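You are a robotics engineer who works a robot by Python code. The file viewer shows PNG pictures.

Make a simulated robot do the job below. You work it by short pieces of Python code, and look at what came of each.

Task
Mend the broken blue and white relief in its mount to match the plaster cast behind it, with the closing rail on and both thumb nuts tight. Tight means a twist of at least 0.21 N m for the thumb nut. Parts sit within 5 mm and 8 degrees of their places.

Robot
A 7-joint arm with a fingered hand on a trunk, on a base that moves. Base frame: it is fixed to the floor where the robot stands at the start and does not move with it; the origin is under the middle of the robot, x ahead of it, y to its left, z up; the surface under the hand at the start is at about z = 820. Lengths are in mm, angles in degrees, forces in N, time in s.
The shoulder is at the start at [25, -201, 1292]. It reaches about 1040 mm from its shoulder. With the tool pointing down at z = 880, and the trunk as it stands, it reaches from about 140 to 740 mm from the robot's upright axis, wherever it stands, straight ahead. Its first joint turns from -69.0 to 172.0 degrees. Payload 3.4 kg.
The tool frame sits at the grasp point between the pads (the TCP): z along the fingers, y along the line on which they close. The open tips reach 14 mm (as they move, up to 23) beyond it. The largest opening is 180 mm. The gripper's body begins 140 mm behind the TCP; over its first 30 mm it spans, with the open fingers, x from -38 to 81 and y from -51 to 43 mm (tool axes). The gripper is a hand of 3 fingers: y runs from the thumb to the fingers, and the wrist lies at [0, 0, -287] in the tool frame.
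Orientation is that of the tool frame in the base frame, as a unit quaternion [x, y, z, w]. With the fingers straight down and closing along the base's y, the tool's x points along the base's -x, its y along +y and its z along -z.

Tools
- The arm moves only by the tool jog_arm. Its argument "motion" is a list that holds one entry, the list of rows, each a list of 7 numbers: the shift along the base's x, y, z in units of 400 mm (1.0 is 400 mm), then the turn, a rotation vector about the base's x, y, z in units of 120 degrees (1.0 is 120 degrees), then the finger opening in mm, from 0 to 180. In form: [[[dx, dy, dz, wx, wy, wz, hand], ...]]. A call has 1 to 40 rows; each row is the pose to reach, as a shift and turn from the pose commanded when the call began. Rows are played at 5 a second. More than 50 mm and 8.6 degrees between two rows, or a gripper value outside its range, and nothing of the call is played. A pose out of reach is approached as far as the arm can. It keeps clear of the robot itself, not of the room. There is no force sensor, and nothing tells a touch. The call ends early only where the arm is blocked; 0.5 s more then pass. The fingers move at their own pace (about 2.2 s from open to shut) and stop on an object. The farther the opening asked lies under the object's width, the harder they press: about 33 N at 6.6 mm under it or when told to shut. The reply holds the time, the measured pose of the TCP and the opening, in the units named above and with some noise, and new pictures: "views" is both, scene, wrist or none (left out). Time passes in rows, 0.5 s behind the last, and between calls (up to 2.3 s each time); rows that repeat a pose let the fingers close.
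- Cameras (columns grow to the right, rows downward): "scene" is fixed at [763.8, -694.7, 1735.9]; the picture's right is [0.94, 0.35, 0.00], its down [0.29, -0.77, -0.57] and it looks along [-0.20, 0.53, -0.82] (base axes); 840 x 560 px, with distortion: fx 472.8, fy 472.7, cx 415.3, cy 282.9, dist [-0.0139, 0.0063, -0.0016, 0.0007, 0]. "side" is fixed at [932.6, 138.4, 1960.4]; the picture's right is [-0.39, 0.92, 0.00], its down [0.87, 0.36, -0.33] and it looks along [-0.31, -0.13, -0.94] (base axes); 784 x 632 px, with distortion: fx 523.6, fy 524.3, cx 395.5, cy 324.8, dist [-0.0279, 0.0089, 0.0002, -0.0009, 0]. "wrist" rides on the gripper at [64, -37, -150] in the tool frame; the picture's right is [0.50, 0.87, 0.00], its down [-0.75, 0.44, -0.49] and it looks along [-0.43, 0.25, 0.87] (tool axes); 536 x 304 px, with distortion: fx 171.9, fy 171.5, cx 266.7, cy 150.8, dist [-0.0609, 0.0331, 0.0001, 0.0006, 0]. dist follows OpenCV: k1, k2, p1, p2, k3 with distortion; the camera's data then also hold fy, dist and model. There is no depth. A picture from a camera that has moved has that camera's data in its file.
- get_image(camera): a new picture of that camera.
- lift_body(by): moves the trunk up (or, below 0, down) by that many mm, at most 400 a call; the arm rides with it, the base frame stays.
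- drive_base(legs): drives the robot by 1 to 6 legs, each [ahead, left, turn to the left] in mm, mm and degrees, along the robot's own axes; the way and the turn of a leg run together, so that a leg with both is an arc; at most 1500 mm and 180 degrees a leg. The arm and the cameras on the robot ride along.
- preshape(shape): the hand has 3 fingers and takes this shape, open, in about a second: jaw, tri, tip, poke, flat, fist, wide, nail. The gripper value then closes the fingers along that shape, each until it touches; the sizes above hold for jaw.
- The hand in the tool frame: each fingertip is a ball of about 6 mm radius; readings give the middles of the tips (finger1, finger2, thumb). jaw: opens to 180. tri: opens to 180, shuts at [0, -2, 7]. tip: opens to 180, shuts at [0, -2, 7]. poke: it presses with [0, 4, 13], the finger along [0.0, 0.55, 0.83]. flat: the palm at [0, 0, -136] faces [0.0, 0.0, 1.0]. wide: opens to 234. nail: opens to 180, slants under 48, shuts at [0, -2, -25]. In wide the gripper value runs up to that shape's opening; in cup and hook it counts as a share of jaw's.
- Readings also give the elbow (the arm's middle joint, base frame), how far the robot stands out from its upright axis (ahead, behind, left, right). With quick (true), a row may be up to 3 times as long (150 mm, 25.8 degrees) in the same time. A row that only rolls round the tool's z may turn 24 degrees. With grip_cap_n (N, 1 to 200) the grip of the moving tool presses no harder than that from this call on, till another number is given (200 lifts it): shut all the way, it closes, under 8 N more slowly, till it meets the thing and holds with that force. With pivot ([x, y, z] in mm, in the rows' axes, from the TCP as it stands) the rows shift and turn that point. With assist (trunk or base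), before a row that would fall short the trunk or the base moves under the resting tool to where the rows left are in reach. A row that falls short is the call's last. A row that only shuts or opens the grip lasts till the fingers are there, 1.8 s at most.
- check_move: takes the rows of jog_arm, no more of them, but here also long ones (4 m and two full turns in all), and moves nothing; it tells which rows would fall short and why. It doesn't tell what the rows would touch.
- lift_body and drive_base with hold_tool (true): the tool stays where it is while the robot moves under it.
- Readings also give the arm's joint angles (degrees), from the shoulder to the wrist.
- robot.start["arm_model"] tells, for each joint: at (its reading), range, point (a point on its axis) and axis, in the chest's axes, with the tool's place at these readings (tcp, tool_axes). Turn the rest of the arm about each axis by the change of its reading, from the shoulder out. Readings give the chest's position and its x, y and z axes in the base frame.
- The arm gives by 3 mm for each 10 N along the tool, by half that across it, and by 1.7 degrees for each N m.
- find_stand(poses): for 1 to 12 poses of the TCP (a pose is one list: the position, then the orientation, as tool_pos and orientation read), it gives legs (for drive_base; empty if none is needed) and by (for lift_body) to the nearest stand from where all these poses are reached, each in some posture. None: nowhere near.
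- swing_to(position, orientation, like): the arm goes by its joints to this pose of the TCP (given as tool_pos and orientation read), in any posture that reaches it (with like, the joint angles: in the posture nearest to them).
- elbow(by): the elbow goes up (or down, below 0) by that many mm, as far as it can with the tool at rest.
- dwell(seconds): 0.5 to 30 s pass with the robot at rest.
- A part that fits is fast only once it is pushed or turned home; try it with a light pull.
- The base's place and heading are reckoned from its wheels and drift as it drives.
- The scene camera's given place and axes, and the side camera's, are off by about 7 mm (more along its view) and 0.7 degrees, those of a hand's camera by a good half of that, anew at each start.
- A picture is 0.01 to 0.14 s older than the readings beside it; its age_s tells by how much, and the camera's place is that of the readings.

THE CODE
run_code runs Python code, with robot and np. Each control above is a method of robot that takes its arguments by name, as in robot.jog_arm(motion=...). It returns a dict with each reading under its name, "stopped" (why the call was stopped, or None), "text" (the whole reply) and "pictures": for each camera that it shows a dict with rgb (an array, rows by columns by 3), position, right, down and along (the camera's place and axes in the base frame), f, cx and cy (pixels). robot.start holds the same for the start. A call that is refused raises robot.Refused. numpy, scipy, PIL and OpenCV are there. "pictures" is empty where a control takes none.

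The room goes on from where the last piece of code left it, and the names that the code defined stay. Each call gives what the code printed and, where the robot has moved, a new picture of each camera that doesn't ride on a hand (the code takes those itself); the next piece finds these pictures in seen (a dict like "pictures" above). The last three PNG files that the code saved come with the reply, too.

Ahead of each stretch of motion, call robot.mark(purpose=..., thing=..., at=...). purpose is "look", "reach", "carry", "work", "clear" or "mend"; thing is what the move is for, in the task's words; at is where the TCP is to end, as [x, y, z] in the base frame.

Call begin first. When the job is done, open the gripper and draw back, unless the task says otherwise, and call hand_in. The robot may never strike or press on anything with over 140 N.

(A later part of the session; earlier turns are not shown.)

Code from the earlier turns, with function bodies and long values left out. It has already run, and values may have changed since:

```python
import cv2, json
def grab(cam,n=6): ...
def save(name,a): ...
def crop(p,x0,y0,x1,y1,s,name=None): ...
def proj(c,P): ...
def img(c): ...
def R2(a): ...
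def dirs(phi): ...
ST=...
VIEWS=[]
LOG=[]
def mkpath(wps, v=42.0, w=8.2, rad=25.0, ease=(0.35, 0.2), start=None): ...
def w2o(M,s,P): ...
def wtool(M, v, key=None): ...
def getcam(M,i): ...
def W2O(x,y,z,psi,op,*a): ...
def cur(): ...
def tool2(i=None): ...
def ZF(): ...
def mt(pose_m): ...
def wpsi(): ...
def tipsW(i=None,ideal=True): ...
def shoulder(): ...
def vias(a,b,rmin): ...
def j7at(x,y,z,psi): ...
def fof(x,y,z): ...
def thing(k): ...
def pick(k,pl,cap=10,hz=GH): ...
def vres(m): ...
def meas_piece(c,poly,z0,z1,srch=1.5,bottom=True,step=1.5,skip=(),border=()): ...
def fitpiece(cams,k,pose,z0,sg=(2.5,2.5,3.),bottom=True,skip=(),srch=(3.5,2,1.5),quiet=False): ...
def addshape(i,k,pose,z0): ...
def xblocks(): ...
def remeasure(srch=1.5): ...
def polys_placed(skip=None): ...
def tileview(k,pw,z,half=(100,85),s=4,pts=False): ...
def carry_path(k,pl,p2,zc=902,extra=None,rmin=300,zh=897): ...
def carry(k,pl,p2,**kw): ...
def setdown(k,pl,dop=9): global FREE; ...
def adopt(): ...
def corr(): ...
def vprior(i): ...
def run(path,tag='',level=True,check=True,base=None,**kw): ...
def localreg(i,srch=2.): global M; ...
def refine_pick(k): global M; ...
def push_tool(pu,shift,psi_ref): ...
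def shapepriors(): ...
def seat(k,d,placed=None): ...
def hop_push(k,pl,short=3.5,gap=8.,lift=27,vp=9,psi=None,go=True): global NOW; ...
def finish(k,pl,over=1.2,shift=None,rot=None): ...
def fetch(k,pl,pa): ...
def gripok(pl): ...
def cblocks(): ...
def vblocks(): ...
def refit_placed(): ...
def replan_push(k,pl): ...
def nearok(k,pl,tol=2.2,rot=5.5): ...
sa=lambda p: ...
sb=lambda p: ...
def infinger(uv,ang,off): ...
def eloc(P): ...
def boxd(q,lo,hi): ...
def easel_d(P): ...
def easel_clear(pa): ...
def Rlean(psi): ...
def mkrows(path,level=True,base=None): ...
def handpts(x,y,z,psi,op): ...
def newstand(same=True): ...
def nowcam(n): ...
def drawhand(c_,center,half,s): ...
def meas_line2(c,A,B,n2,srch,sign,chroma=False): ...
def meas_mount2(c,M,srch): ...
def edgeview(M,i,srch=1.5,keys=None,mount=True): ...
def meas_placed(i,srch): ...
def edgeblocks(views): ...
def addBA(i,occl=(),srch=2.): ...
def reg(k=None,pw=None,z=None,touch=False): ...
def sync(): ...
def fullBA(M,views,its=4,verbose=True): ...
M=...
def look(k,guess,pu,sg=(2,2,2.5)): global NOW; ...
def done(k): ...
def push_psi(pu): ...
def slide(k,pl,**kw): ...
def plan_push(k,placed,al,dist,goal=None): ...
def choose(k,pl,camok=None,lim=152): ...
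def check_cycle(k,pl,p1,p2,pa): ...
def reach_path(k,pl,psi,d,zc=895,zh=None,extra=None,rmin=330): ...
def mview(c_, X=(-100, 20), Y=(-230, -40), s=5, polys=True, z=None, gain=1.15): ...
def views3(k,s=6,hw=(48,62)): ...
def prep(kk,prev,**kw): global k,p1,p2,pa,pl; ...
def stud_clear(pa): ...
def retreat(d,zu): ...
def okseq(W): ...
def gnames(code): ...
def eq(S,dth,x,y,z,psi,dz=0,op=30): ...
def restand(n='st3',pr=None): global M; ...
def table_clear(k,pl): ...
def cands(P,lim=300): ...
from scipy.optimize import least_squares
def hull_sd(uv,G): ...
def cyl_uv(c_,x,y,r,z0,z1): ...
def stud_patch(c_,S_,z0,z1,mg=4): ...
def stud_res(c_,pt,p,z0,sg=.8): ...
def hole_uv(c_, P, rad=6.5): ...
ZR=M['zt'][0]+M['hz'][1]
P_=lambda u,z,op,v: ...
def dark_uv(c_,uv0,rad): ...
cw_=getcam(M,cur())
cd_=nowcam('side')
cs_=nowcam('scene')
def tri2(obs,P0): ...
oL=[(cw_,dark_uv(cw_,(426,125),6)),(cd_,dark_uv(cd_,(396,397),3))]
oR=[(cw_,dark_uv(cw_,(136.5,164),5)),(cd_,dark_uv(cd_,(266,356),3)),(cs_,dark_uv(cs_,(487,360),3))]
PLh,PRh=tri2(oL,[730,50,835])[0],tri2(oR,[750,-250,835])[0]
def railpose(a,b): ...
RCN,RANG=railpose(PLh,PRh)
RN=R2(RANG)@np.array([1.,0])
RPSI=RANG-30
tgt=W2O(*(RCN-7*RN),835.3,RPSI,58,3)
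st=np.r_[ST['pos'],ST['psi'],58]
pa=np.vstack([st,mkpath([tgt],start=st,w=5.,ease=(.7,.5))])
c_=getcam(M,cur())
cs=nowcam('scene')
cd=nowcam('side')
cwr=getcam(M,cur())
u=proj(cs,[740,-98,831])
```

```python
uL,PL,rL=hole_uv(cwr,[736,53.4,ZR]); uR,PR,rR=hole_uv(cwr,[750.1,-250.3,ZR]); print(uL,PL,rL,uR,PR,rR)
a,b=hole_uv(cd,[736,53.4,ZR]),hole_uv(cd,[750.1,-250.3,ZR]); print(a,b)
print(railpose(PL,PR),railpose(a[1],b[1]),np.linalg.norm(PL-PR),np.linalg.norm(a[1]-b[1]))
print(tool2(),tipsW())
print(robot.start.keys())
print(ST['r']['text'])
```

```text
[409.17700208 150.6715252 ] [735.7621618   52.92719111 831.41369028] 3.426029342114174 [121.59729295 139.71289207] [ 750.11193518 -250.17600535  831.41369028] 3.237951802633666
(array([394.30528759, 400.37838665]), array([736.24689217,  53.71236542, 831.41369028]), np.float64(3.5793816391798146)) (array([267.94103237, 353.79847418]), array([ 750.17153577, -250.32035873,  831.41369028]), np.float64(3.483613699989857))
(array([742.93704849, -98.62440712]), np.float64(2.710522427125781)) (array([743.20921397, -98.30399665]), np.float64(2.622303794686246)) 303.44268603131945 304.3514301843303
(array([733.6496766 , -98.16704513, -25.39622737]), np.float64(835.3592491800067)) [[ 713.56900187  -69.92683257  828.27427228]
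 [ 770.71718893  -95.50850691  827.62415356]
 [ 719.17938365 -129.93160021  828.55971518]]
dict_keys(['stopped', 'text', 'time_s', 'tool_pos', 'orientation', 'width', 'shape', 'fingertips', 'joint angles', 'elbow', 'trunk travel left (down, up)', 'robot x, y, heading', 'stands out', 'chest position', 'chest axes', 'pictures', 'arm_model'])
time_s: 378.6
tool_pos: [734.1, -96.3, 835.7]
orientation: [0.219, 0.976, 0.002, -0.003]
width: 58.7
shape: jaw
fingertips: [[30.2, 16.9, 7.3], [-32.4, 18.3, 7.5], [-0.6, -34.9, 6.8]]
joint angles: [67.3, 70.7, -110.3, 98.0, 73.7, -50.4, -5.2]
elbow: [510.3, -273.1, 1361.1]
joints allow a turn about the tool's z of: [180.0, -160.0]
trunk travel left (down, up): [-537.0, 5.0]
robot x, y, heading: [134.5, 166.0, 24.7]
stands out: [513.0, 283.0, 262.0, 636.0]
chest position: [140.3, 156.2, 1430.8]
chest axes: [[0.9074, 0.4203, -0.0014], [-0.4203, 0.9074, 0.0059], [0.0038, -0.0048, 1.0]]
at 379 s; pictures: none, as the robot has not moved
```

```python
RCN=np.array([743.1,-98.5]); RANG=2.66; RN=dirs(RANG)[0] if np.ndim(dirs(RANG))>1 else dirs(RANG); RN=np.array([np.cos(np.radians(RANG)),np.sin(np.radians(RANG))]); RPSI=RANG-30
g=RCN-7*RN
robot.mark(purpose='reach',thing='closing rail',at=[float(x) for x in w2o(M,3,[*g,835.3])])
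pa=np.array([W2O(*(g*.6+.4*tool2()[0][:2]),835.3,RPSI*.6+.4*wpsi(),54),W2O(*g,835.3,RPSI,49),W2O(*g,835.3,RPSI,44),W2O(*g,835.3,RPSI,39)])
v=run(pa,'rail grip2',grip_cap_n=6)
print(ST['tips'],tool2())
cwr=getcam(M,cur()); cd=nowcam('side')
uL,PL,rL=hole_uv(cwr,[736,53.4,ZR]); uR,PR,rR=hole_uv(cwr,[750.1,-250.3,ZR]); print(uL,PL,rL,uR,PR,rR)
a,b=hole_uv(cd,[736,53.4,ZR]),hole_uv(cd,[750.1,-250.3,ZR]); print(a,b)
print(railpose(PL,PR),railpose(a[1],b[1]),np.linalg.norm(PL-PR),np.linalg.norm(a[1]-b[1]))
save('a.png',crop(cwr,60,60,480,230,3))
```

```text
[128 rail grip2] t=380.5 rows 4 [737.6 -96.  835.9] psi -27.5 err [ 0.2 -0.5  0.6] 0.0 tilt [0.2 0.2] w 38.0 q [67, 71, -110, 98, 73, -50, -3]  
[[ 19.2   9.3   5.7]
 [-22.7  13.8   7.4]
 [ -0.9 -22.8   6.1]] (array([736.19080832, -99.03339891, -27.33990142]), np.float64(835.5465238023787))
[413.91532276 144.56098652] [736.0700014   53.68426113 831.41369028] 3.4231246961133035 [124.8042031  143.51814984] [ 752.03024522 -250.00630137  831.41369028] 3.002024092604617
(array([394.31960244, 400.82426394]), array([737.14075497,  54.12539807, 831.41369028]), np.float64(3.731763325901154)) (array([267.52063551, 354.88522217]), array([ 752.80531768, -250.02284787,  831.41369028]), np.float64(3.582159584215095))
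(array([744.05012331, -98.16102012]), np.float64(3.008371751625404)) (array([744.97303632, -97.9487249 ]), np.float64(2.9483024584985174)) 304.10966299823815 304.5513651850489
at 381 s; pictures: scene, side, a.png
```

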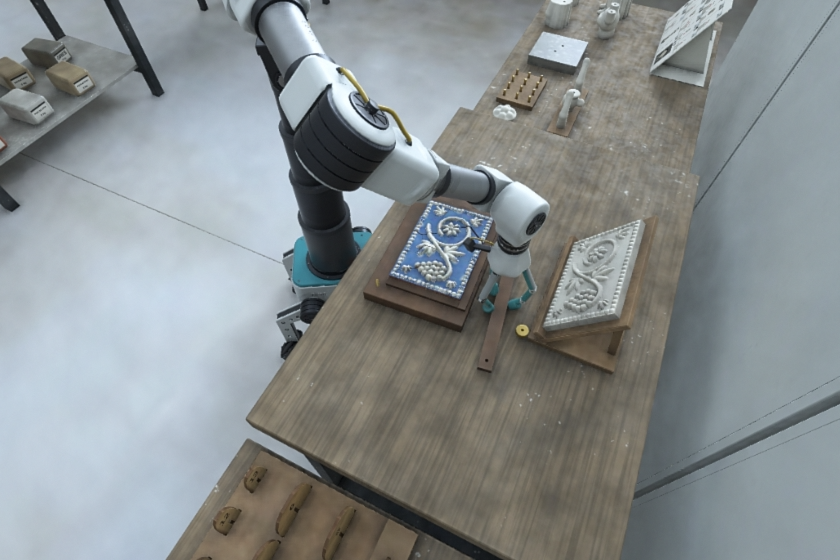

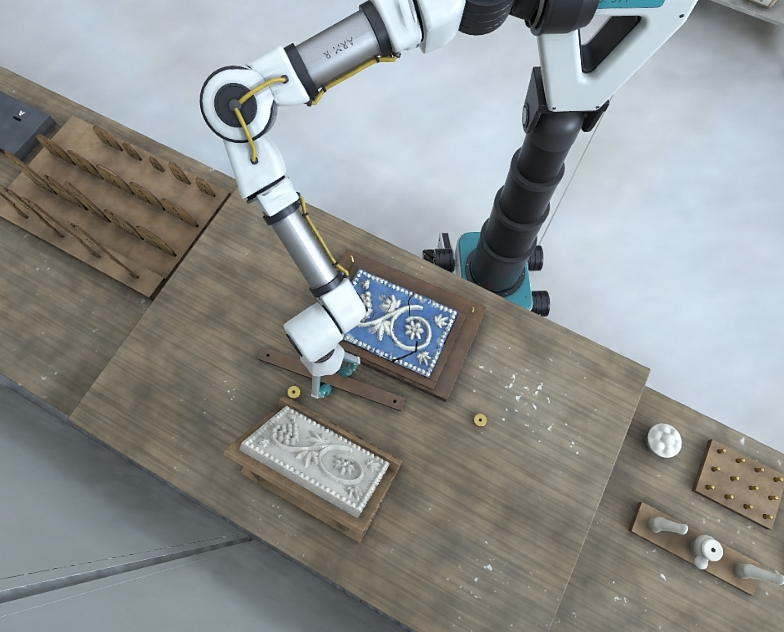

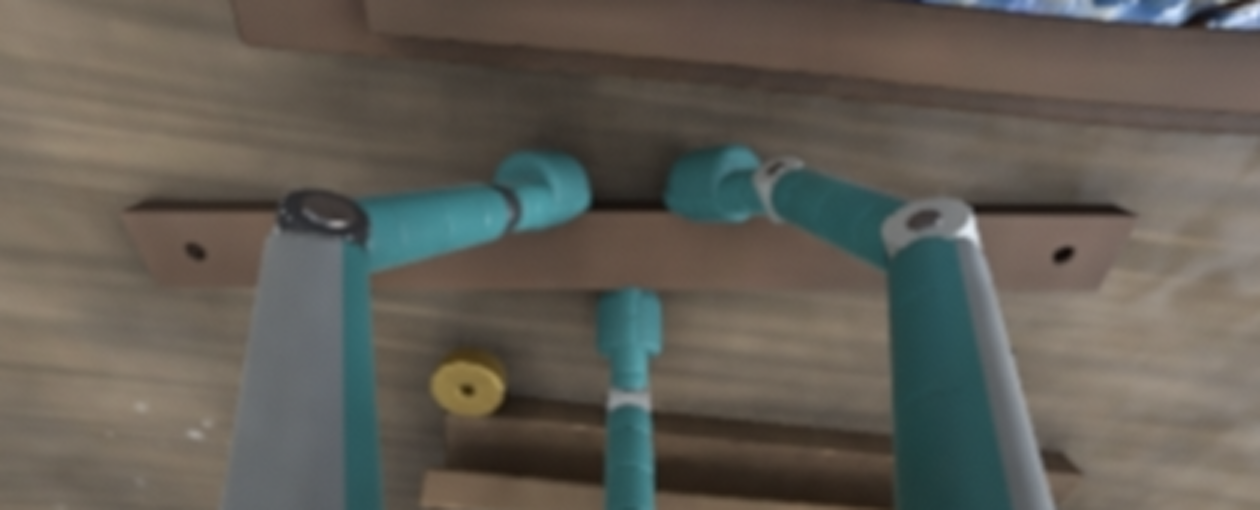

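```python
GRIPV=cur()
robot.mark(purpose='carry',thing='closing rail',at=[float(x) for x in w2o(M,3,[470,-14,884])])
t0_,z0_=tool2()
pa=mkpath([W2O(*t0_[:2],z0_+10,wpsi(),39,7),W2O(t0_[0]-3,t0_[1]+1,903,wpsi(),39,20)],ease=(.6,.3))
print(pa.round(1))
v=run(pa,'rail lift')
print(ST['tips'],tool2())
cwr=getcam(M,cur()); cd=nowcam('side'); cs=nowcam('scene')
save('a.png',crop(cwr,60,60,480,230,3))
u=proj(cd,[740,-98,900]); save('b.png',crop(cd,int(u[0])-110,int(u[1])-70,int(u[0])+110,int(u[1])+70,5))
u=proj(cs,[740,-98,900]); save('c.png',crop(cs,int(u[0])-90,int(u[1])-100,int(u[0])+90,int(u[1])+100,5))
```

```text
[[737.5 -95.7 839.1 -27.5  39. ]
 [737.4 -95.6 846.  -27.5  39. ]
 [736.8 -95.5 858.  -27.5  39. ]
 [736.  -95.2 873.9 -27.5  39. ]
 [735.3 -94.9 888.2 -27.5  39. ]
 [734.8 -94.8 897.9 -27.5  39. ]
 [734.5 -94.7 903.  -27.5  39. ]]
[129 rail lift] t=382.6 rows 7 [734.5 -93.6 904.3] psi -27.5 err [0.  1.1 1.3] -0.02 tilt [-0.  -0.1] w 35.1 q [72, 76, -106, 106, 74, -59, -3]  
[[ 19.7  12.4   7.4]
 [-20.4  11.1   6.4]
 [  0.5 -23.6   6.7]] (array([733.20202768, -97.54271898, -27.35913275]), np.float64(903.5915585496208))
at 383 s; pictures: scene, side, a.png, b.png, c.png
```

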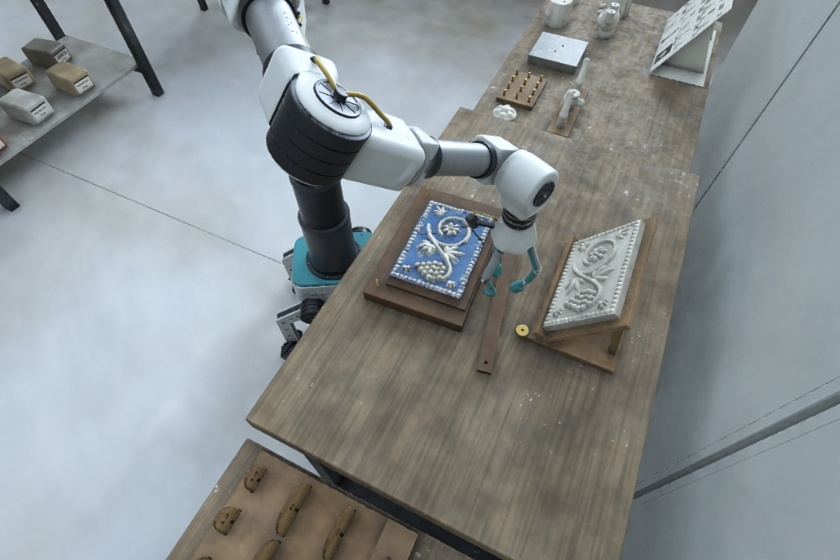

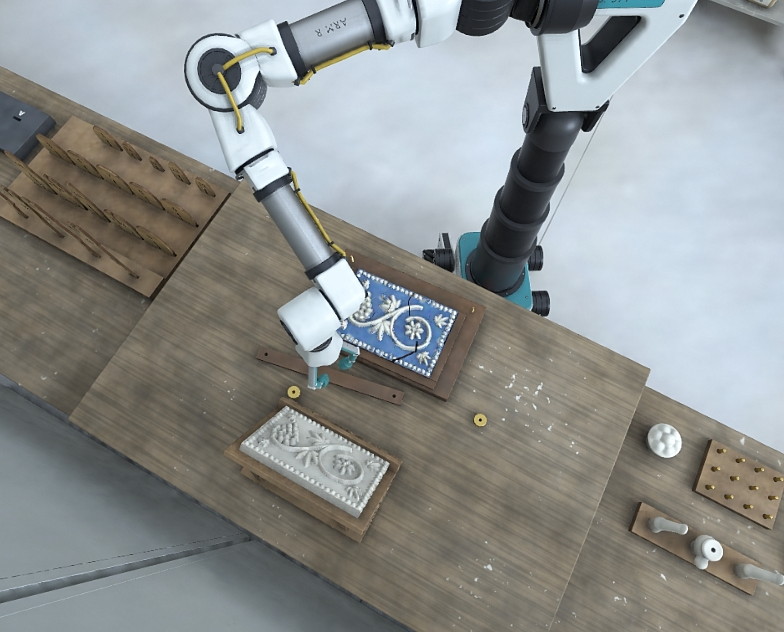

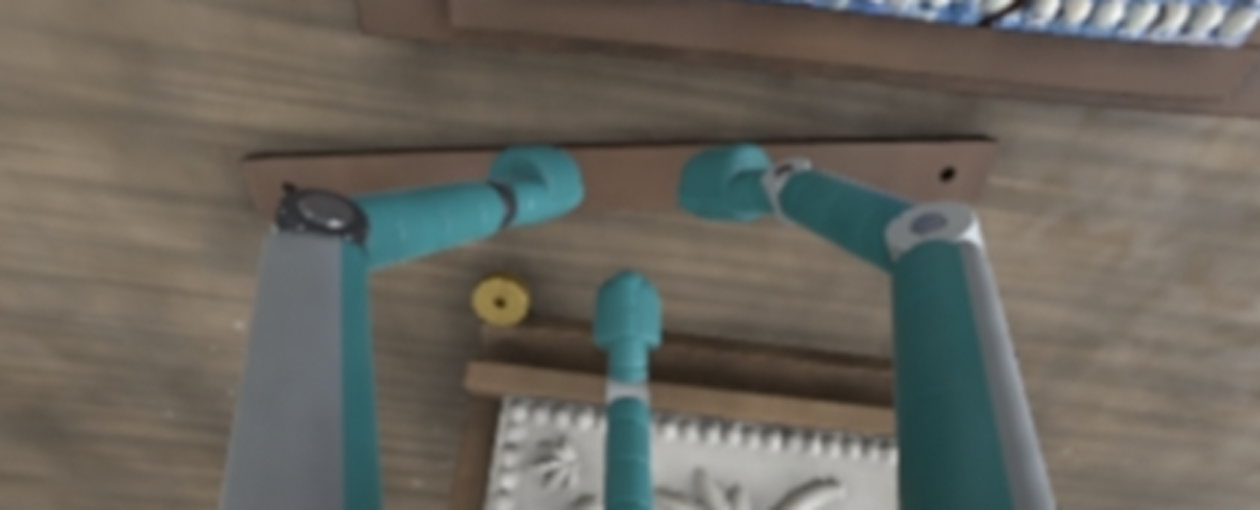

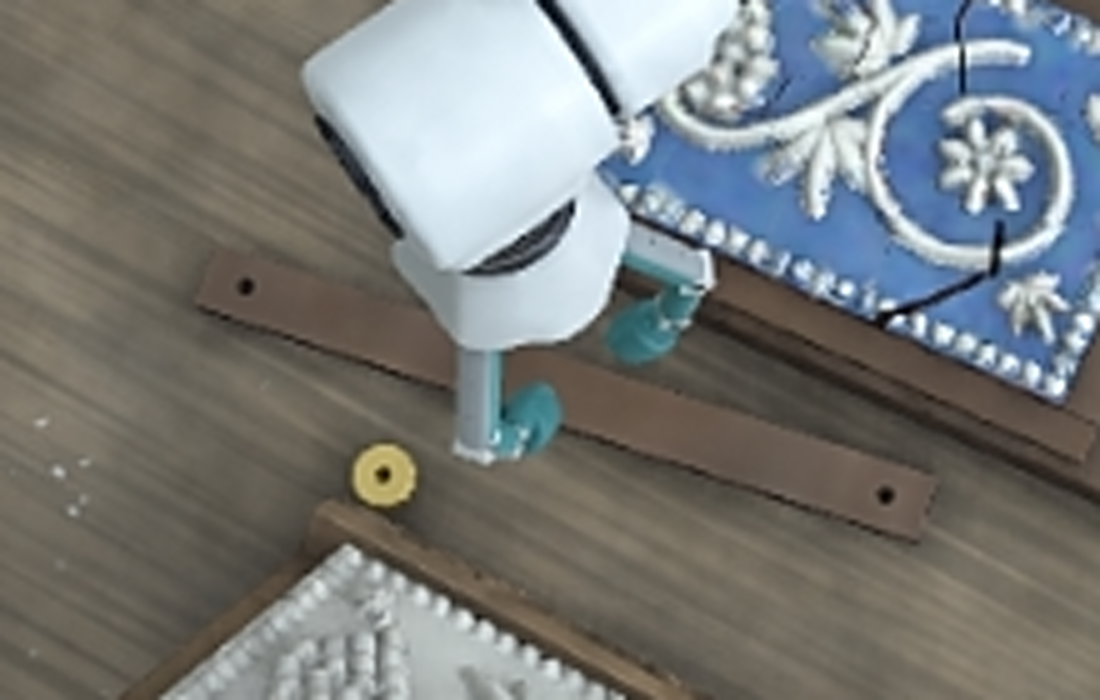

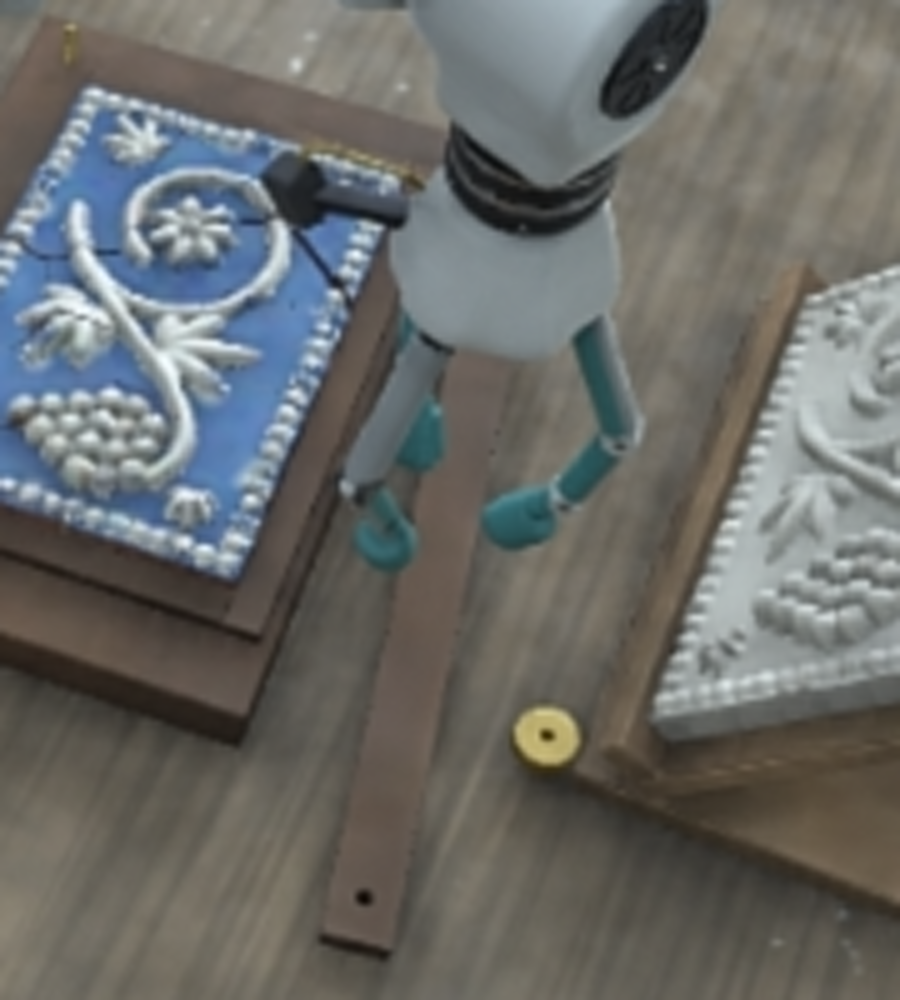

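```python
def mv(c,P0,ang,z,L=60,Wd=30,s=8):
    n=np.array([np.cos(np.radians(ang)),np.sin(np.radians(ang))]); t=np.array([-n[1],n[0]])
    A,B=np.meshgrid(np.arange(-Wd,Wd,1/s),np.arange(-L,L,1/s),indexing='ij')
    uv=proj(c,np.stack([P0[0]+A*n[0]+B*t[0],P0[1]+A*n[1]+B*t[1],np.full(A.shape,z)],-1))
    return cv2.remap(img(c),np.float32(uv[...,0]),np.float32(uv[...,1]),cv2.INTER_CUBIC)
c127=getcam(M,127); c128=getcam(M,128)
Ts=[mv(c,[743.1,-98.5],2.66,ZR,L=190,s=3.5) for c in (c127,)]+[mv(c128,[744.5,-98.1],3.0,ZR,L=190,s=3.5)]
a,b=hole_uv(cd,[728,52,ZR]),hole_uv(cd,[752,-253,ZR]); print(a,b); rp=railpose(a[1],b[1]); print(rp,np.linalg.norm(a[1]-b[1]))
Ts+=[mv(c,rp[0],rp[1],ZR,L=190,s=3.5) for c in (cwr,cd,cs)]
save('a.png',np.vstack(Ts)*1.4)
for T,rg in zip(Ts,[(-20,20),(-20,20),(-10,10),(80,130),(-130,-80)]):
    pr=T[:,int((190+rg[0])*3.5):int((190+rg[1])*3.5)].mean(1); 
    print(np.round(pr[::4,0]).astype(int).tolist()); print(np.round((pr[::4,0]-pr[::4,1])).astype(int).tolist())
print(np.round(np.arange(-30,30,1/3.5)[::4],1).tolist())
```

```text
(array([393.64918517, 395.62500212]), array([727.11923981,  48.27553325, 831.41369028]), np.float64(3.7076958086610152)) (array([265.71199169, 353.89335211]), array([ 752.3386818 , -254.86062243,  831.41369028]), np.float64(3.6888680695244513))
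(array([ 739.7289608 , -103.29254459]), np.float64(4.755775888352304)) 304.1834136484011
[75, 73, 71, 71, 70, 68, 65, 62, 58, 48, 35, 31, 42, 70, 94, 99, 99, 99, 99, 99, 99, 99, 99, 100, 100, 101, 101, 102, 102, 103, 103, 103, 103, 103, 103, 104, 104, 104, 99, 87, 73, 65, 64, 65, 65, 66, 66, 66, 66, 66, 66, 66, 66]
[7, 6, 6, 6, 6, 6, 6, 5, 5, 5, 6, 7, 10, 13, 16, 18, 19, 19, 19, 18, 18, 19, 19, 19, 19, 19, 19, 19, 19, 19, 19, 19, 19, 19, 19, 19, 19, 18, 16, 13, 9, 5, 2, -1, -5, -8, -12, -15, -17, -19, -21, -22, -23]
[51, 51, 51, 51, 51, 50, 49, 48, 46, 41, 37, 38, 50, 72, 87, 92, 93, 94, 95, 96, 97, 97, 97, 98, 98, 99, 100, 100, 100, 100, 100, 100, 100, 100, 100, 100, 100, 97, 88, 75, 65, 62, 63, 65, 67, 69, 70, 71, 71, 71, 71, 72, 73]
[-9, -11, -12, -13, -14, -15, -16, -17, -18, -18, -16, -13, -7, 1, 8, 14, 16, 18, 18, 18, 18, 18, 18, 18, 18, 18, 19, 19, 19, 19, 19, 19, 19, 19, 19, 19, 17, 14, 7, -1, -10, -16, -19, -21, -22, -23, -23, -24, -24, -25, -25, -25, -25]
[100, 100, 99, 96, 91, 86, 81, 79, 77, 72, 61, 51, 57, 78, 94, 100, 101, 101, 101, 102, 102, 103, 103, 103, 104, 104, 104, 104, 104, 104, 104, 104, 104, 103, 104, 104, 104, 104, 104, 104, 104, 103, 101, 101, 103, 106, 109, 111, 114, 116, 118, 119, 119]
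[10, 9, 9, 9, 9, 9, 8, 8, 7, 7, 8, 10, 13, 15, 17, 18, 19, 19, 19, 20, 20, 20, 20, 20, 20, 20, 20, 20, 20, 20, 20, 20, 20, 20, 20, 19, 19, 18, 17, 15, 12, 11, 10, 9, 9, 9, 10, 10, 11, 11, 12, 12, 12]
[74, 76, 76, 77, 77, 76, 75, 74, 73, 72, 71, 69, 72, 85, 100, 108, 108, 107, 106, 105, 105, 105, 104, 104, 104, 103, 103, 103, 102, 102, 102, 101, 100, 100, 100, 100, 102, 105, 100, 79, 59, 61, 79, 91, 93, 93, 94, 94, 94, 95, 97, 99, 101]
[3, 3, 4, 4, 3, 3, 3, 3, 3, 3, 4, 5, 6, 8, 10, 12, 13, 13, 13, 13, 13, 13, 13, 13, 13, 12, 12, 12, 12, 12, 12, 12, 12, 12, 12, 12, 11, 11, 10, 9, 8, 7, 6, 5, 5, 5, 5, 5, 5, 5, 5, 5, 5]
[99, 99, 99, 99, 98, 98, 97, 96, 94, 91, 88, 85, 84, 87, 93, 98, 100, 99, 99, 99, 99, 99, 98, 98, 98, 98, 98, 98, 98, 98, 98, 98, 99, 99, 99, 100, 102, 102, 101, 97, 94, 94, 97, 99, 100, 100, 99, 99, 100, 102, 105, 108, 111]
[4, 4, 4, 4, 4, 4, 4, 4, 4, 4, 4, 4, 5, 7, 9, 10, 11, 12, 12, 12, 12, 12, 12, 12, 11, 11, 12, 11, 11, 11, 11, 11, 12, 12, 12, 11, 11, 11, 10, 9, 7, 6, 5, 4, 4, 4, 4, 4, 4, 4, 4, 4, 4]
[-30.0, -28.9, -27.7, -26.6, -25.4, -24.3, -23.1, -22.0, -20.9, -19.7, -18.6, -17.4, -16.3, -15.1, -14.0, -12.9, -11.7, -10.6, -9.4, -8.3, -7.1, -6.0, -4.9, -3.7, -2.6, -1.4, -0.3, 0.9, 2.0, 3.1, 4.3, 5.4, 6.6, 7.7, 8.9, 10.0, 11.1, 12.3, 13.4, 14.6, 15.7, 16.9, 18.0, 19.1, 20.3, 21.4, 22.6, 23.7, 24.9, 26.0, 27.1, 28.3, 29.4]
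at 383 s; pictures: a.png
```

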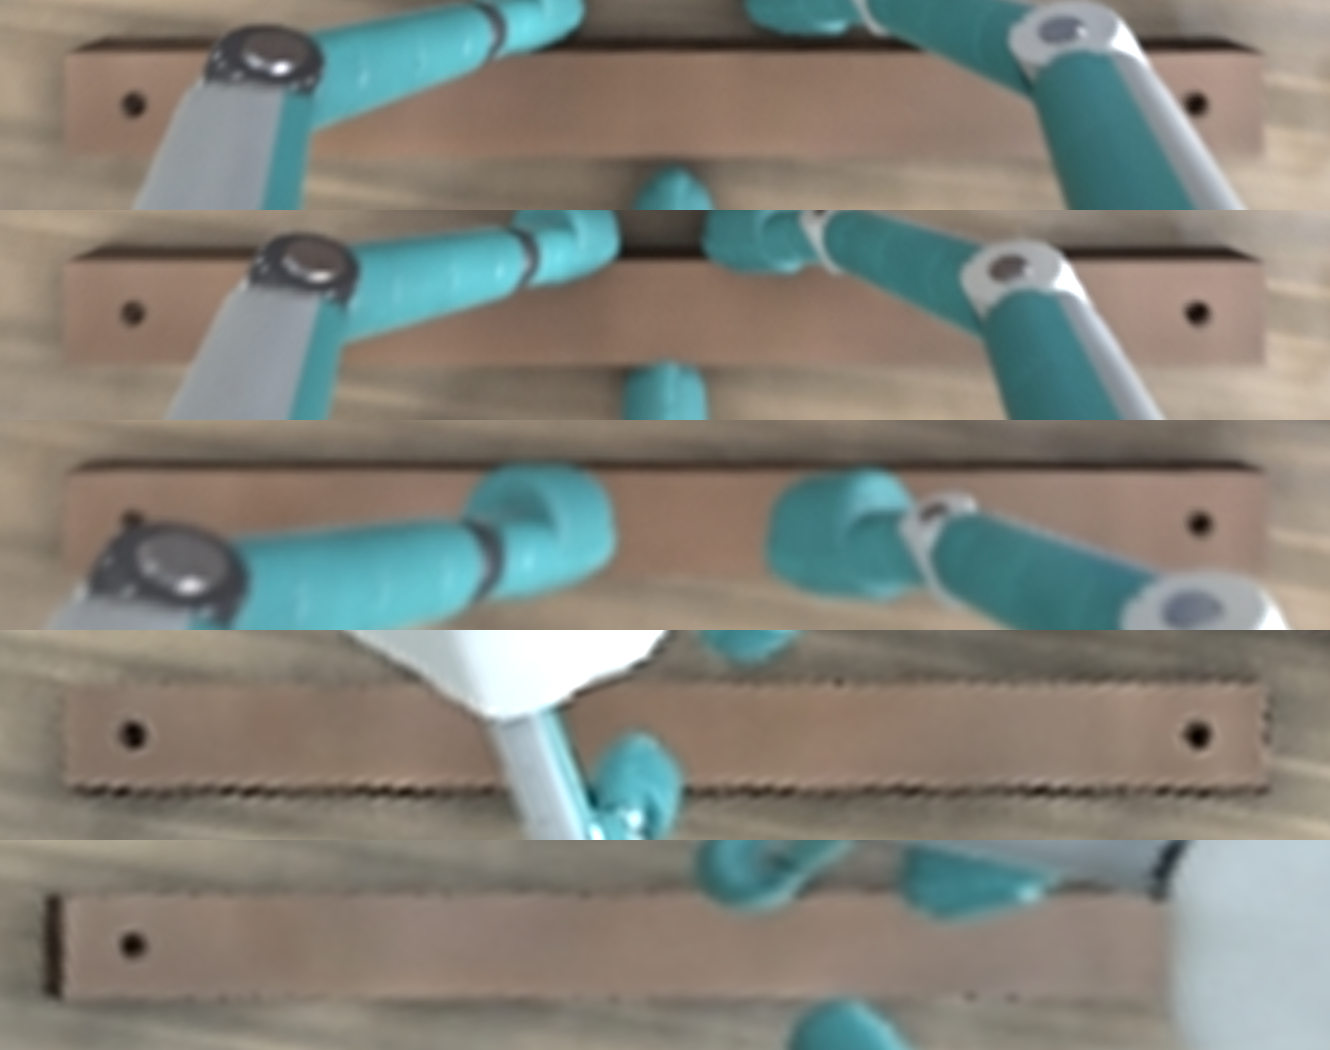

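```python
import re
for i in range(len(LOG)-40,len(LOG)):
    tag,t=LOG[i]; w=re.search(r'width: (\S+)',t).group(1); tp=np.array(eval(re.search(r'fingertips: (.*)',t).group(1))); z=eval(re.search(r'tool_pos: (.*)',t).group(1))[2]
    print(i,tag,w,z,np.hypot(tp[:,0],tp[:,1]).round(1),tp[:,2])
ims=[crop(getcam(M,i),200,90,340,210,4.5) for i in (125,126,127,128)]
save('a.png',np.vstack([np.hstack(ims[:2]),np.hstack(ims[2:])])*1.3)
print([VIEWS[i].get('tag') for i in range(120,130)])
```

```text
88 G set down 66.8 865.0 [38.5 39.2 39.4] [7.2 6.7 7.2]
89 G slid 26.1 868.5 [19.3 18.9 18.7] [7.9 7.3 7.1]
90 G home 26.4 868.0 [19.7 18.9 18.7] [7.  7.3 7.1]
91 over F 57.6 877.8 [35.3 34.9 35.8] [7.1 6.8 6.9]
92 F gripped 42.8 836.1 [26.6 26.1 25.6] [6.7 6.9 6.4]
93 F over mount 43.2 900.5 [27.1 25.2 27.2] [6.1 7.2 6.2]
94 F set down 50.5 863.2 [32.4 32.1 32. ] [6.9 6.7 8.9]
95 F slid 20.6 868.1 [16.2 17.  16.6] [6.8 6.3 7.5]
96 F home 20.1 865.9 [16.2 15.5 16.1] [6.8 7.2 6.7]
97 over B 55.1 879.3 [34.5 34.3 33.5] [6.9 7.  7.1]
98 B gripped 38.6 835.2 [24.5 25.3 23.9] [7.2 7.  6.9]
99 B over mount 39.2 901.1 [23.2 23.4 26.2] [6.  5.5 7. ]
100 B set down 47.3 864.5 [28.7 29.2 28.8] [7.  7.1 6.1]
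101 B slid 41.5 868.9 [27.7 26.8 27.9] [7.4 7.2 7.1]
102 B home 41.8 868.1 [27.7 26.8 27.9] [7.4 7.2 7.1]
103 over P 52.8 877.9 [33.7 33.5 32.4] [7.5 7.6 9.1]
104 P gripped 35.9 836.5 [24.6 26.7 23.4] [6.3 7.1 7.8]
105 P over mount 36.5 901.0 [24.6 28.1 22.3] [6.3 7.3 7. ]
106 P set down 43.3 865.4 [27.5 30.8 26.6] [7.2 7.2 7.1]
107 P slid 15.2 868.7 [13.4 14.1 14. ] [7.3 7.  6.5]
108 P home 15.1 868.0 [13.4 14.1 14. ] [7.3 7.  6.5]
109 over O 59.4 879.3 [35.9 37.4 36.5] [7.6 7.3 6.6]
110 O gripped 45.5 836.7 [27.9 28.2 26.3] [7.3 6.8 5.7]
111 O over mount 45.1 898.4 [25.7 28.5 27.2] [6.3 7.  6.6]
112 O set down 53.8 864.9 [32.3 33.4 33.1] [6.5 6.9 6.6]
113 O slid 13.8 867.1 [11.5 12.3 13.5] [6.6 7.9 7.1]
114 O home 13.2 868.3 [11.5 12.3 13.5] [6.6 7.9 7.1]
115 over E 56.2 877.6 [34.5 35.  34.7] [7.5 7.6 7.3]
116 E gripped 40.8 835.9 [25.5 25.1 25.6] [7.1 7.9 7.5]
117 E over mount 41.6 899.7 [23.7 25.7 26.5] [5.9 7.3 5.7]
118 E set down 47.7 864.3 [27.7 29.  29.3] [5.1 7.  7.4]
119 E slid 15.0 868.1 [14.1 14.1 14.2] [7.5 6.8 7.3]
120 E home 15.1 869.3 [13.2 14.1 14.2] [7.1 6.8 7.3]
121 over rail 15.3 861.5 [13.9 14.1 14.2] [6.6 6.8 7.3]
122 rail drawn 62.5 853.2 [37.  37.8 36.9] [6.8 7.1 6.9]
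123 rail nudged 62.8 840.8 [38.1 37.8 37.4] [7.  7.1 7.5]
124 rail gripped 31.6 835.7 [11.8 28.5 14.1] [3.2 7.2 3.9]
125 rail let go 58.7 835.7 [34.6 37.2 34.9] [7.3 7.5 6.8]
126 rail grip2 38.0 835.4 [21.3 26.6 22.8] [5.7 7.4 6.1]
127 rail lift 35.1 902.4 [23.3 23.2 23.6] [7.4 6.4 6.7]
['E set down', 'E slid', 'E home', 'over rail', 'rail drawn', 'rail nudged', 'rail gripped', 'rail let go', 'rail grip2', 'rail lift']
at 383 s; pictures: a.png
```

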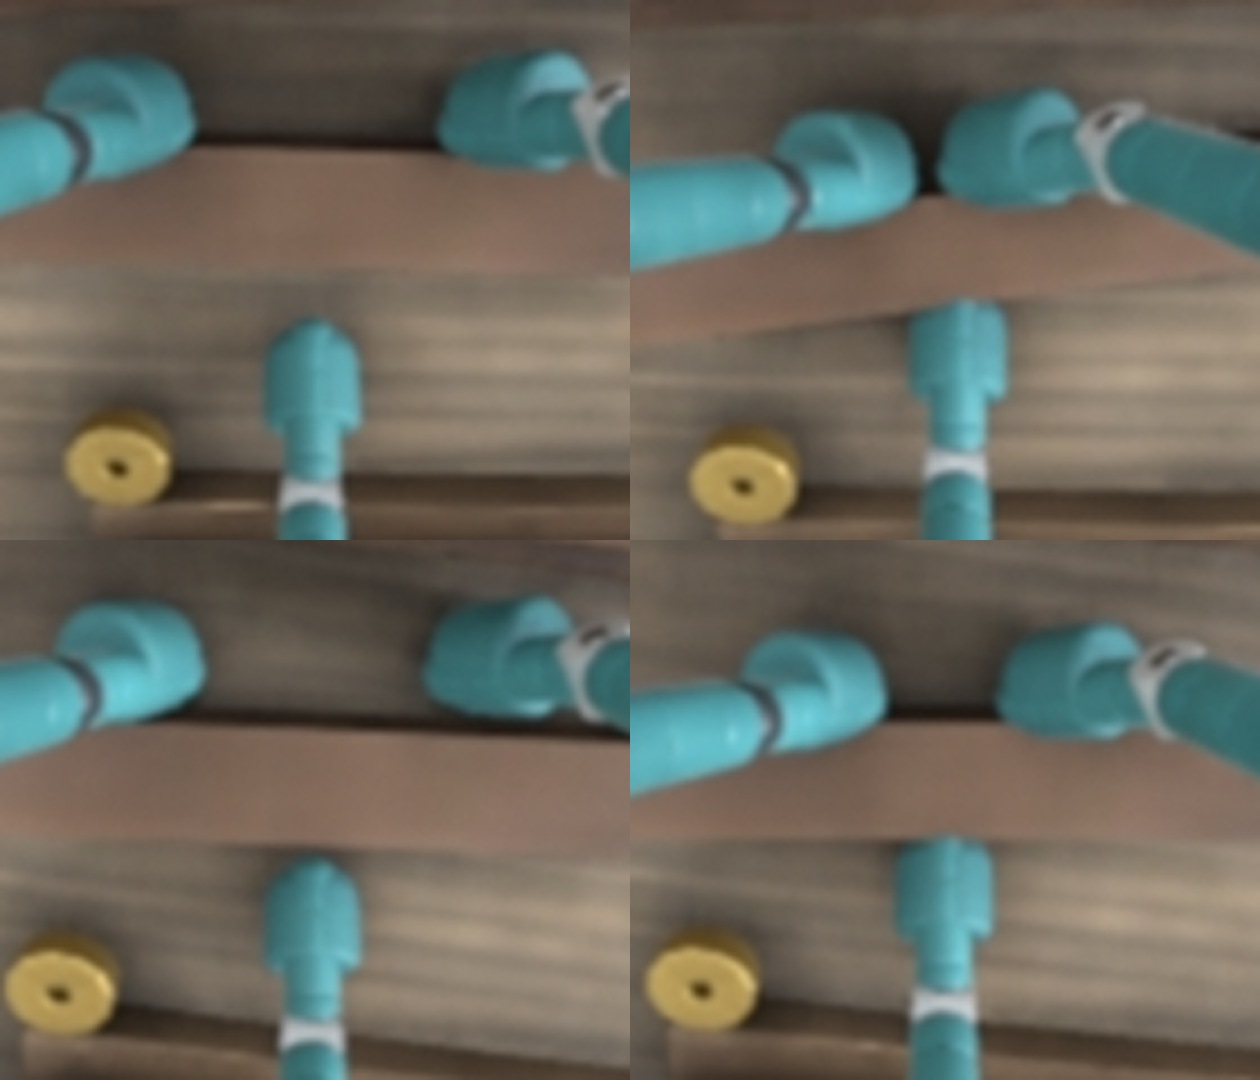

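```python
def ballov(c,T,x0,y0,x1,y1,s,gain=1.3):
    a=np.clip(crop(c,x0,y0,x1,y1,s)*gain,0,255).astype(np.uint8).copy()
    for P in T:
        d=P-c['position']; d/=np.linalg.norm(d); e1=np.cross(d,[1,0,0]); e1/=np.linalg.norm(e1); e2=np.cross(d,e1)
        th=np.linspace(0,2*np.pi,25)[:,None]; uv=proj(c,P+6*(np.cos(th)*e1+np.sin(th)*e2)); uv=(uv-[x0,y0]+.5)*s-.5
        for q in uv: cv2.circle(a,tuple(np.int32(q.round())),1,(255,0,0),-1)
    return a
c129=getcam(M,129); c129['avg']=grab('wrist',10)['avg']
pp,Rr_=wtool(M,VIEWS[129],'v129'); Tid=np.array([[20.2,11.65,7],[-20.2,11.65,7],[0,-23.3,7]])@Rr_.T+pp
a=ballov(c129,Tid,205,95,335,205,8)
cs=nowcam('scene'); cs['avg']=grab('scene',10)['avg']; u=proj(cs,pp).astype(int); b=ballov(cs,Tid,u[0]-35,u[1]-35,u[0]+40,u[1]+20,14)
save('a.png',a); save('b.png',b)
# table height from texture, wrist views against side cam
cd=nowcam('side'); cd['avg']=grab('side',8)['avg']
def tex(c,X,Y,z): 
    uv=proj(c,np.stack([X,Y,np.full(X.shape,z)],-1)); T=cv2.remap(img(c).mean(2),np.float32(uv[...,0]),np.float32(uv[...,1]),cv2.INTER_CUBIC); T=cv2.GaussianBlur(T,(0,0),2); return T-cv2.GaussianBlur(T,(0,0),10)
for (xa,xb,ya,yb) in [(590,730,-400,-290),(700,800,110,200)]:
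    X,Y=np.meshgrid(np.arange(xa,xb,1.),np.arange(ya,yb,1.),indexing='ij')
    out=[]
    for z in np.arange(814,828,1.):
        A=tex(getcam(M,127),X,Y,z); B=tex(c129,X,Y,z); out.append(np.corrcoef(A.ravel(),B.ravel())[0,1])
    print(np.round(out,3))
```

```text
[0.008 0.008 0.009 0.009 0.01  0.01  0.01  0.01  0.01  0.011 0.011 0.012 0.013 0.014]
[0.33  0.326 0.321 0.313 0.3   0.281 0.255 0.225 0.197 0.174 0.157 0.145 0.137 0.129]
at 383 s; pictures: a.png, b.png
```

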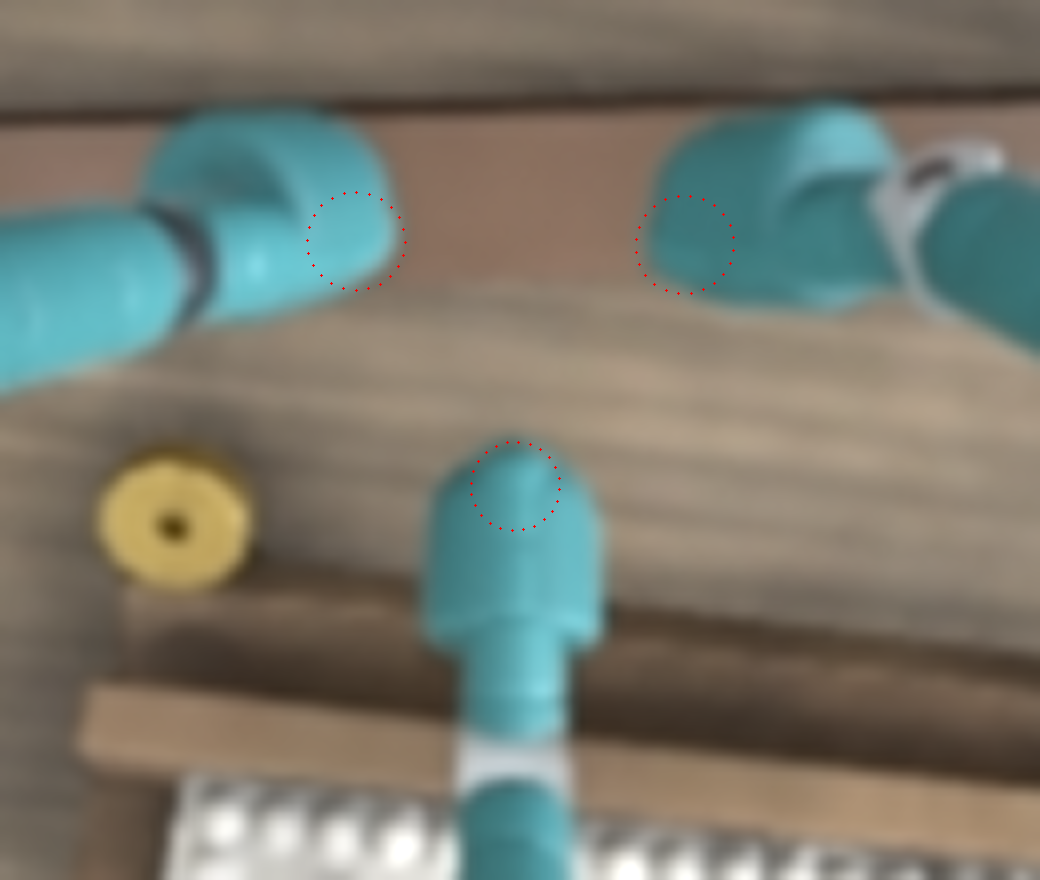

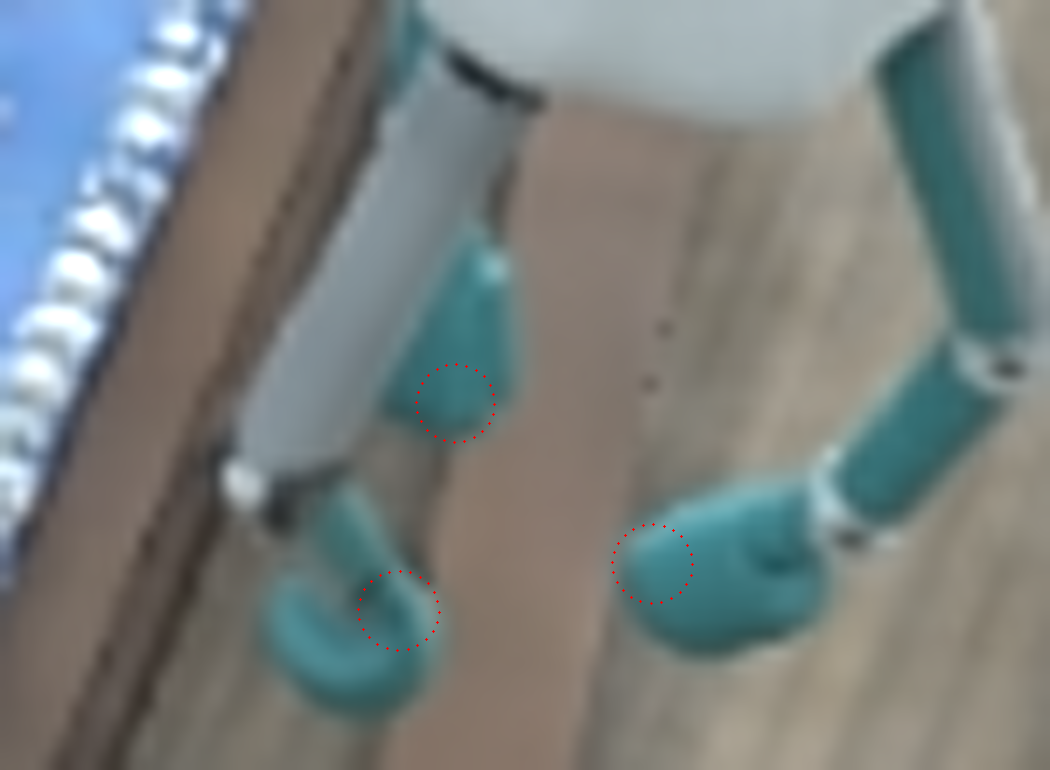

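```python
c127=getcam(M,127)
X,Y=np.meshgrid(np.arange(560,900,1.),np.arange(-480,320,1.),indexing='ij')
def rect(c,z): 
    uv=proj(c,np.stack([X,Y,np.full(X.shape,z)],-1)); return cv2.remap(img(c),np.float32(uv[...,0]),np.float32(uv[...,1]),cv2.INTER_CUBIC)
save('a.png',cv2.resize(np.vstack([rect(c127,820)*1.2,rect(c129,820)*1.2,rect(cd,820)]),None,fx=1.3,fy=1.3))
# rail box overlay in view 127 for thickness 9 / 11.4
def railbox(cn,ang,zt,zb):
    n=np.array([np.cos(np.radians(ang)),np.sin(np.radians(ang))]); t=np.array([-n[1],n[0]]); out=[]
    for z in (zt,zb):
        out.append(np.array([np.r_[cn+a*n+b*t,z] for a,b in [(-15,-171),(-15,171),(15,171),(15,-171)]]))
    return out
ims=[]
for (x0,x1) in [(90,145),(385,440)]:
    a=np.clip(crop(c127,x0,115,x1,170,11)*1.4,0,255).astype(np.uint8).copy()
    top,bot=railbox(np.array([743.0,-98.6]),2.7,ZR,820)
    for poly,col in ((top,(255,0,0)),(bot,(0,255,0))):
        for i in range(4):
            P=np.linspace(poly[i],poly[(i+1)%4],150 if i%2==0 else 14); uv=(proj(c127,P)-[x0,115]+.5)*11-.5
            for q in uv: cv2.circle(a,tuple(np.int32(q.round())),1,col,-1)
    ims.append(a)
save('b.png',np.hstack(ims))
```

```text
at 383 s; pictures: a.png, b.png
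```

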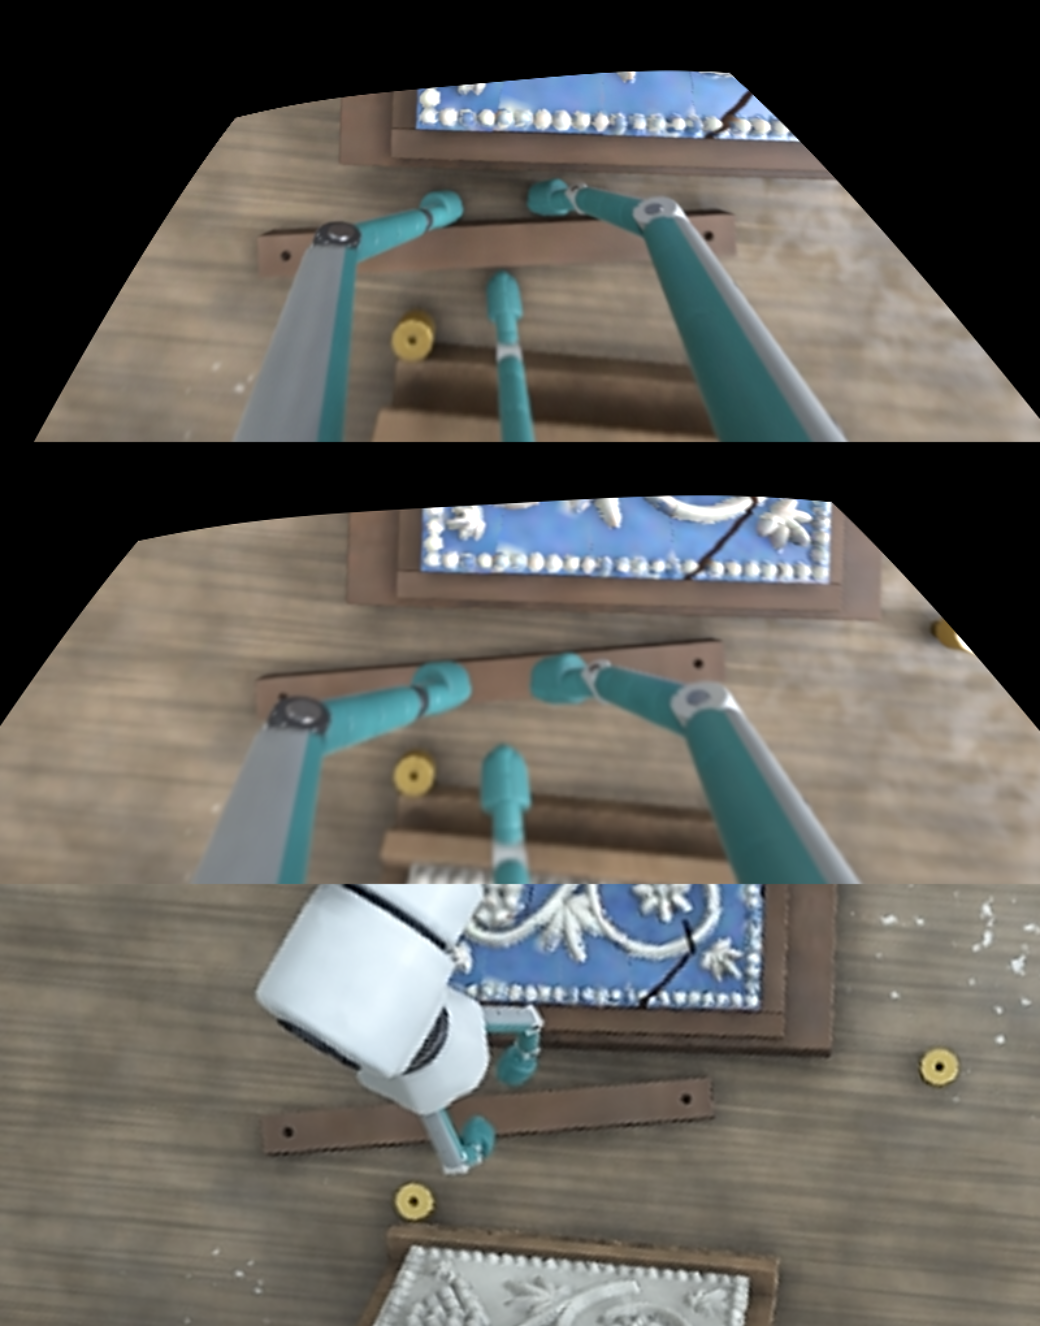

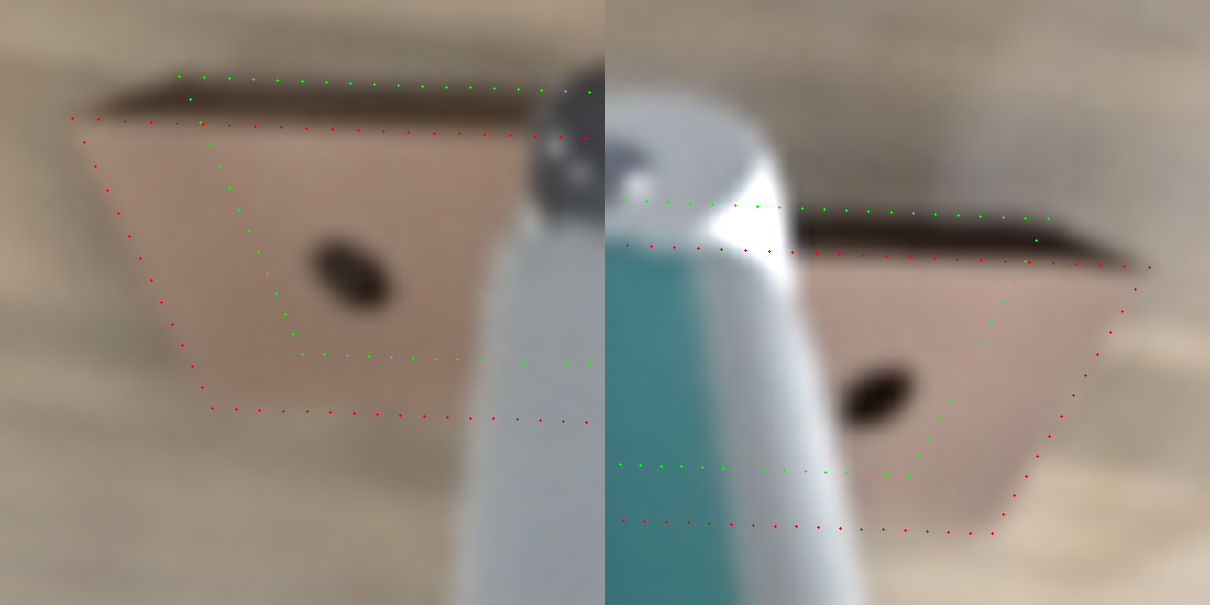

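```python
uL,PL,rL=hole_uv(c129,[727,48.3,ZR]); print(PL)
RCN=np.array([739.6,-103.4]); RANG=4.78; RN=np.array([np.cos(np.radians(RANG)),np.sin(np.radians(RANG))]); RPSI=RANG-30
g=RCN-6.5*RN
robot.mark(purpose='mend',thing='closing rail',at=[float(x) for x in w2o(M,3,[*g,833.4])])
pa=mkpath([W2O(*g,862,RPSI,58,22),W2O(*g,833.4,RPSI,58,12)],ease=(.5,.15))
print(pa.round(1), easel_clear(pa).min())
v=run(pa,'at rail')
print(ST['tips'],tool2())
cwr=getcam(M,cur())
uL,PL,rL=hole_uv(cwr,[727,48.3,ZR]); uR,PR,rR=hole_uv(cwr,[752.3,-254.9,ZR]); print(PL,PR,railpose(PL,PR),np.linalg.norm(PL-PR))
save('a.png',crop(cwr,60,60,480,230,3))
```

```text
[726.77329393  48.87015234 831.41369028]
[[ 734.5  -95.8  893.4  -27.    43.7]
 [ 734.4  -98.3  876.6  -26.1   51.3]
 [ 734.4 -100.2  859.7  -25.5   56.8]
 [ 734.4 -100.6  847.6  -25.4   58. ]
 [ 734.4 -100.6  839.8  -25.4   58. ]
 [ 734.4 -100.6  835.1  -25.4   58. ]
 [ 734.4 -100.6  833.4  -25.4   58. ]] 29.9935511847943
[130 at rail] t=384.5 rows 7 [734.7 -98.4 835.8] psi -25.6 err [0.3 2.1 2.4] -0.23 tilt [-0.2  0. ] w 56.6 q [67, 71, -110, 98, 73, -50, -5]  
[[ 30.9  17.    7.4]
 [-29.5  16.8   6.7]
 [  0.  -35.2   8. ]] (array([ 733.2762117 , -102.93577277,  -25.44887035]), np.float64(834.5372526157054))
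[726.48018479  49.05720328 831.41369028] [ 751.45906723 -254.15159425  831.41369028] (array([ 738.96962601, -102.54719548]), np.float64(4.7094938262708865)) 304.2359601882259
at 385 s; pictures: scene, side, a.png
```

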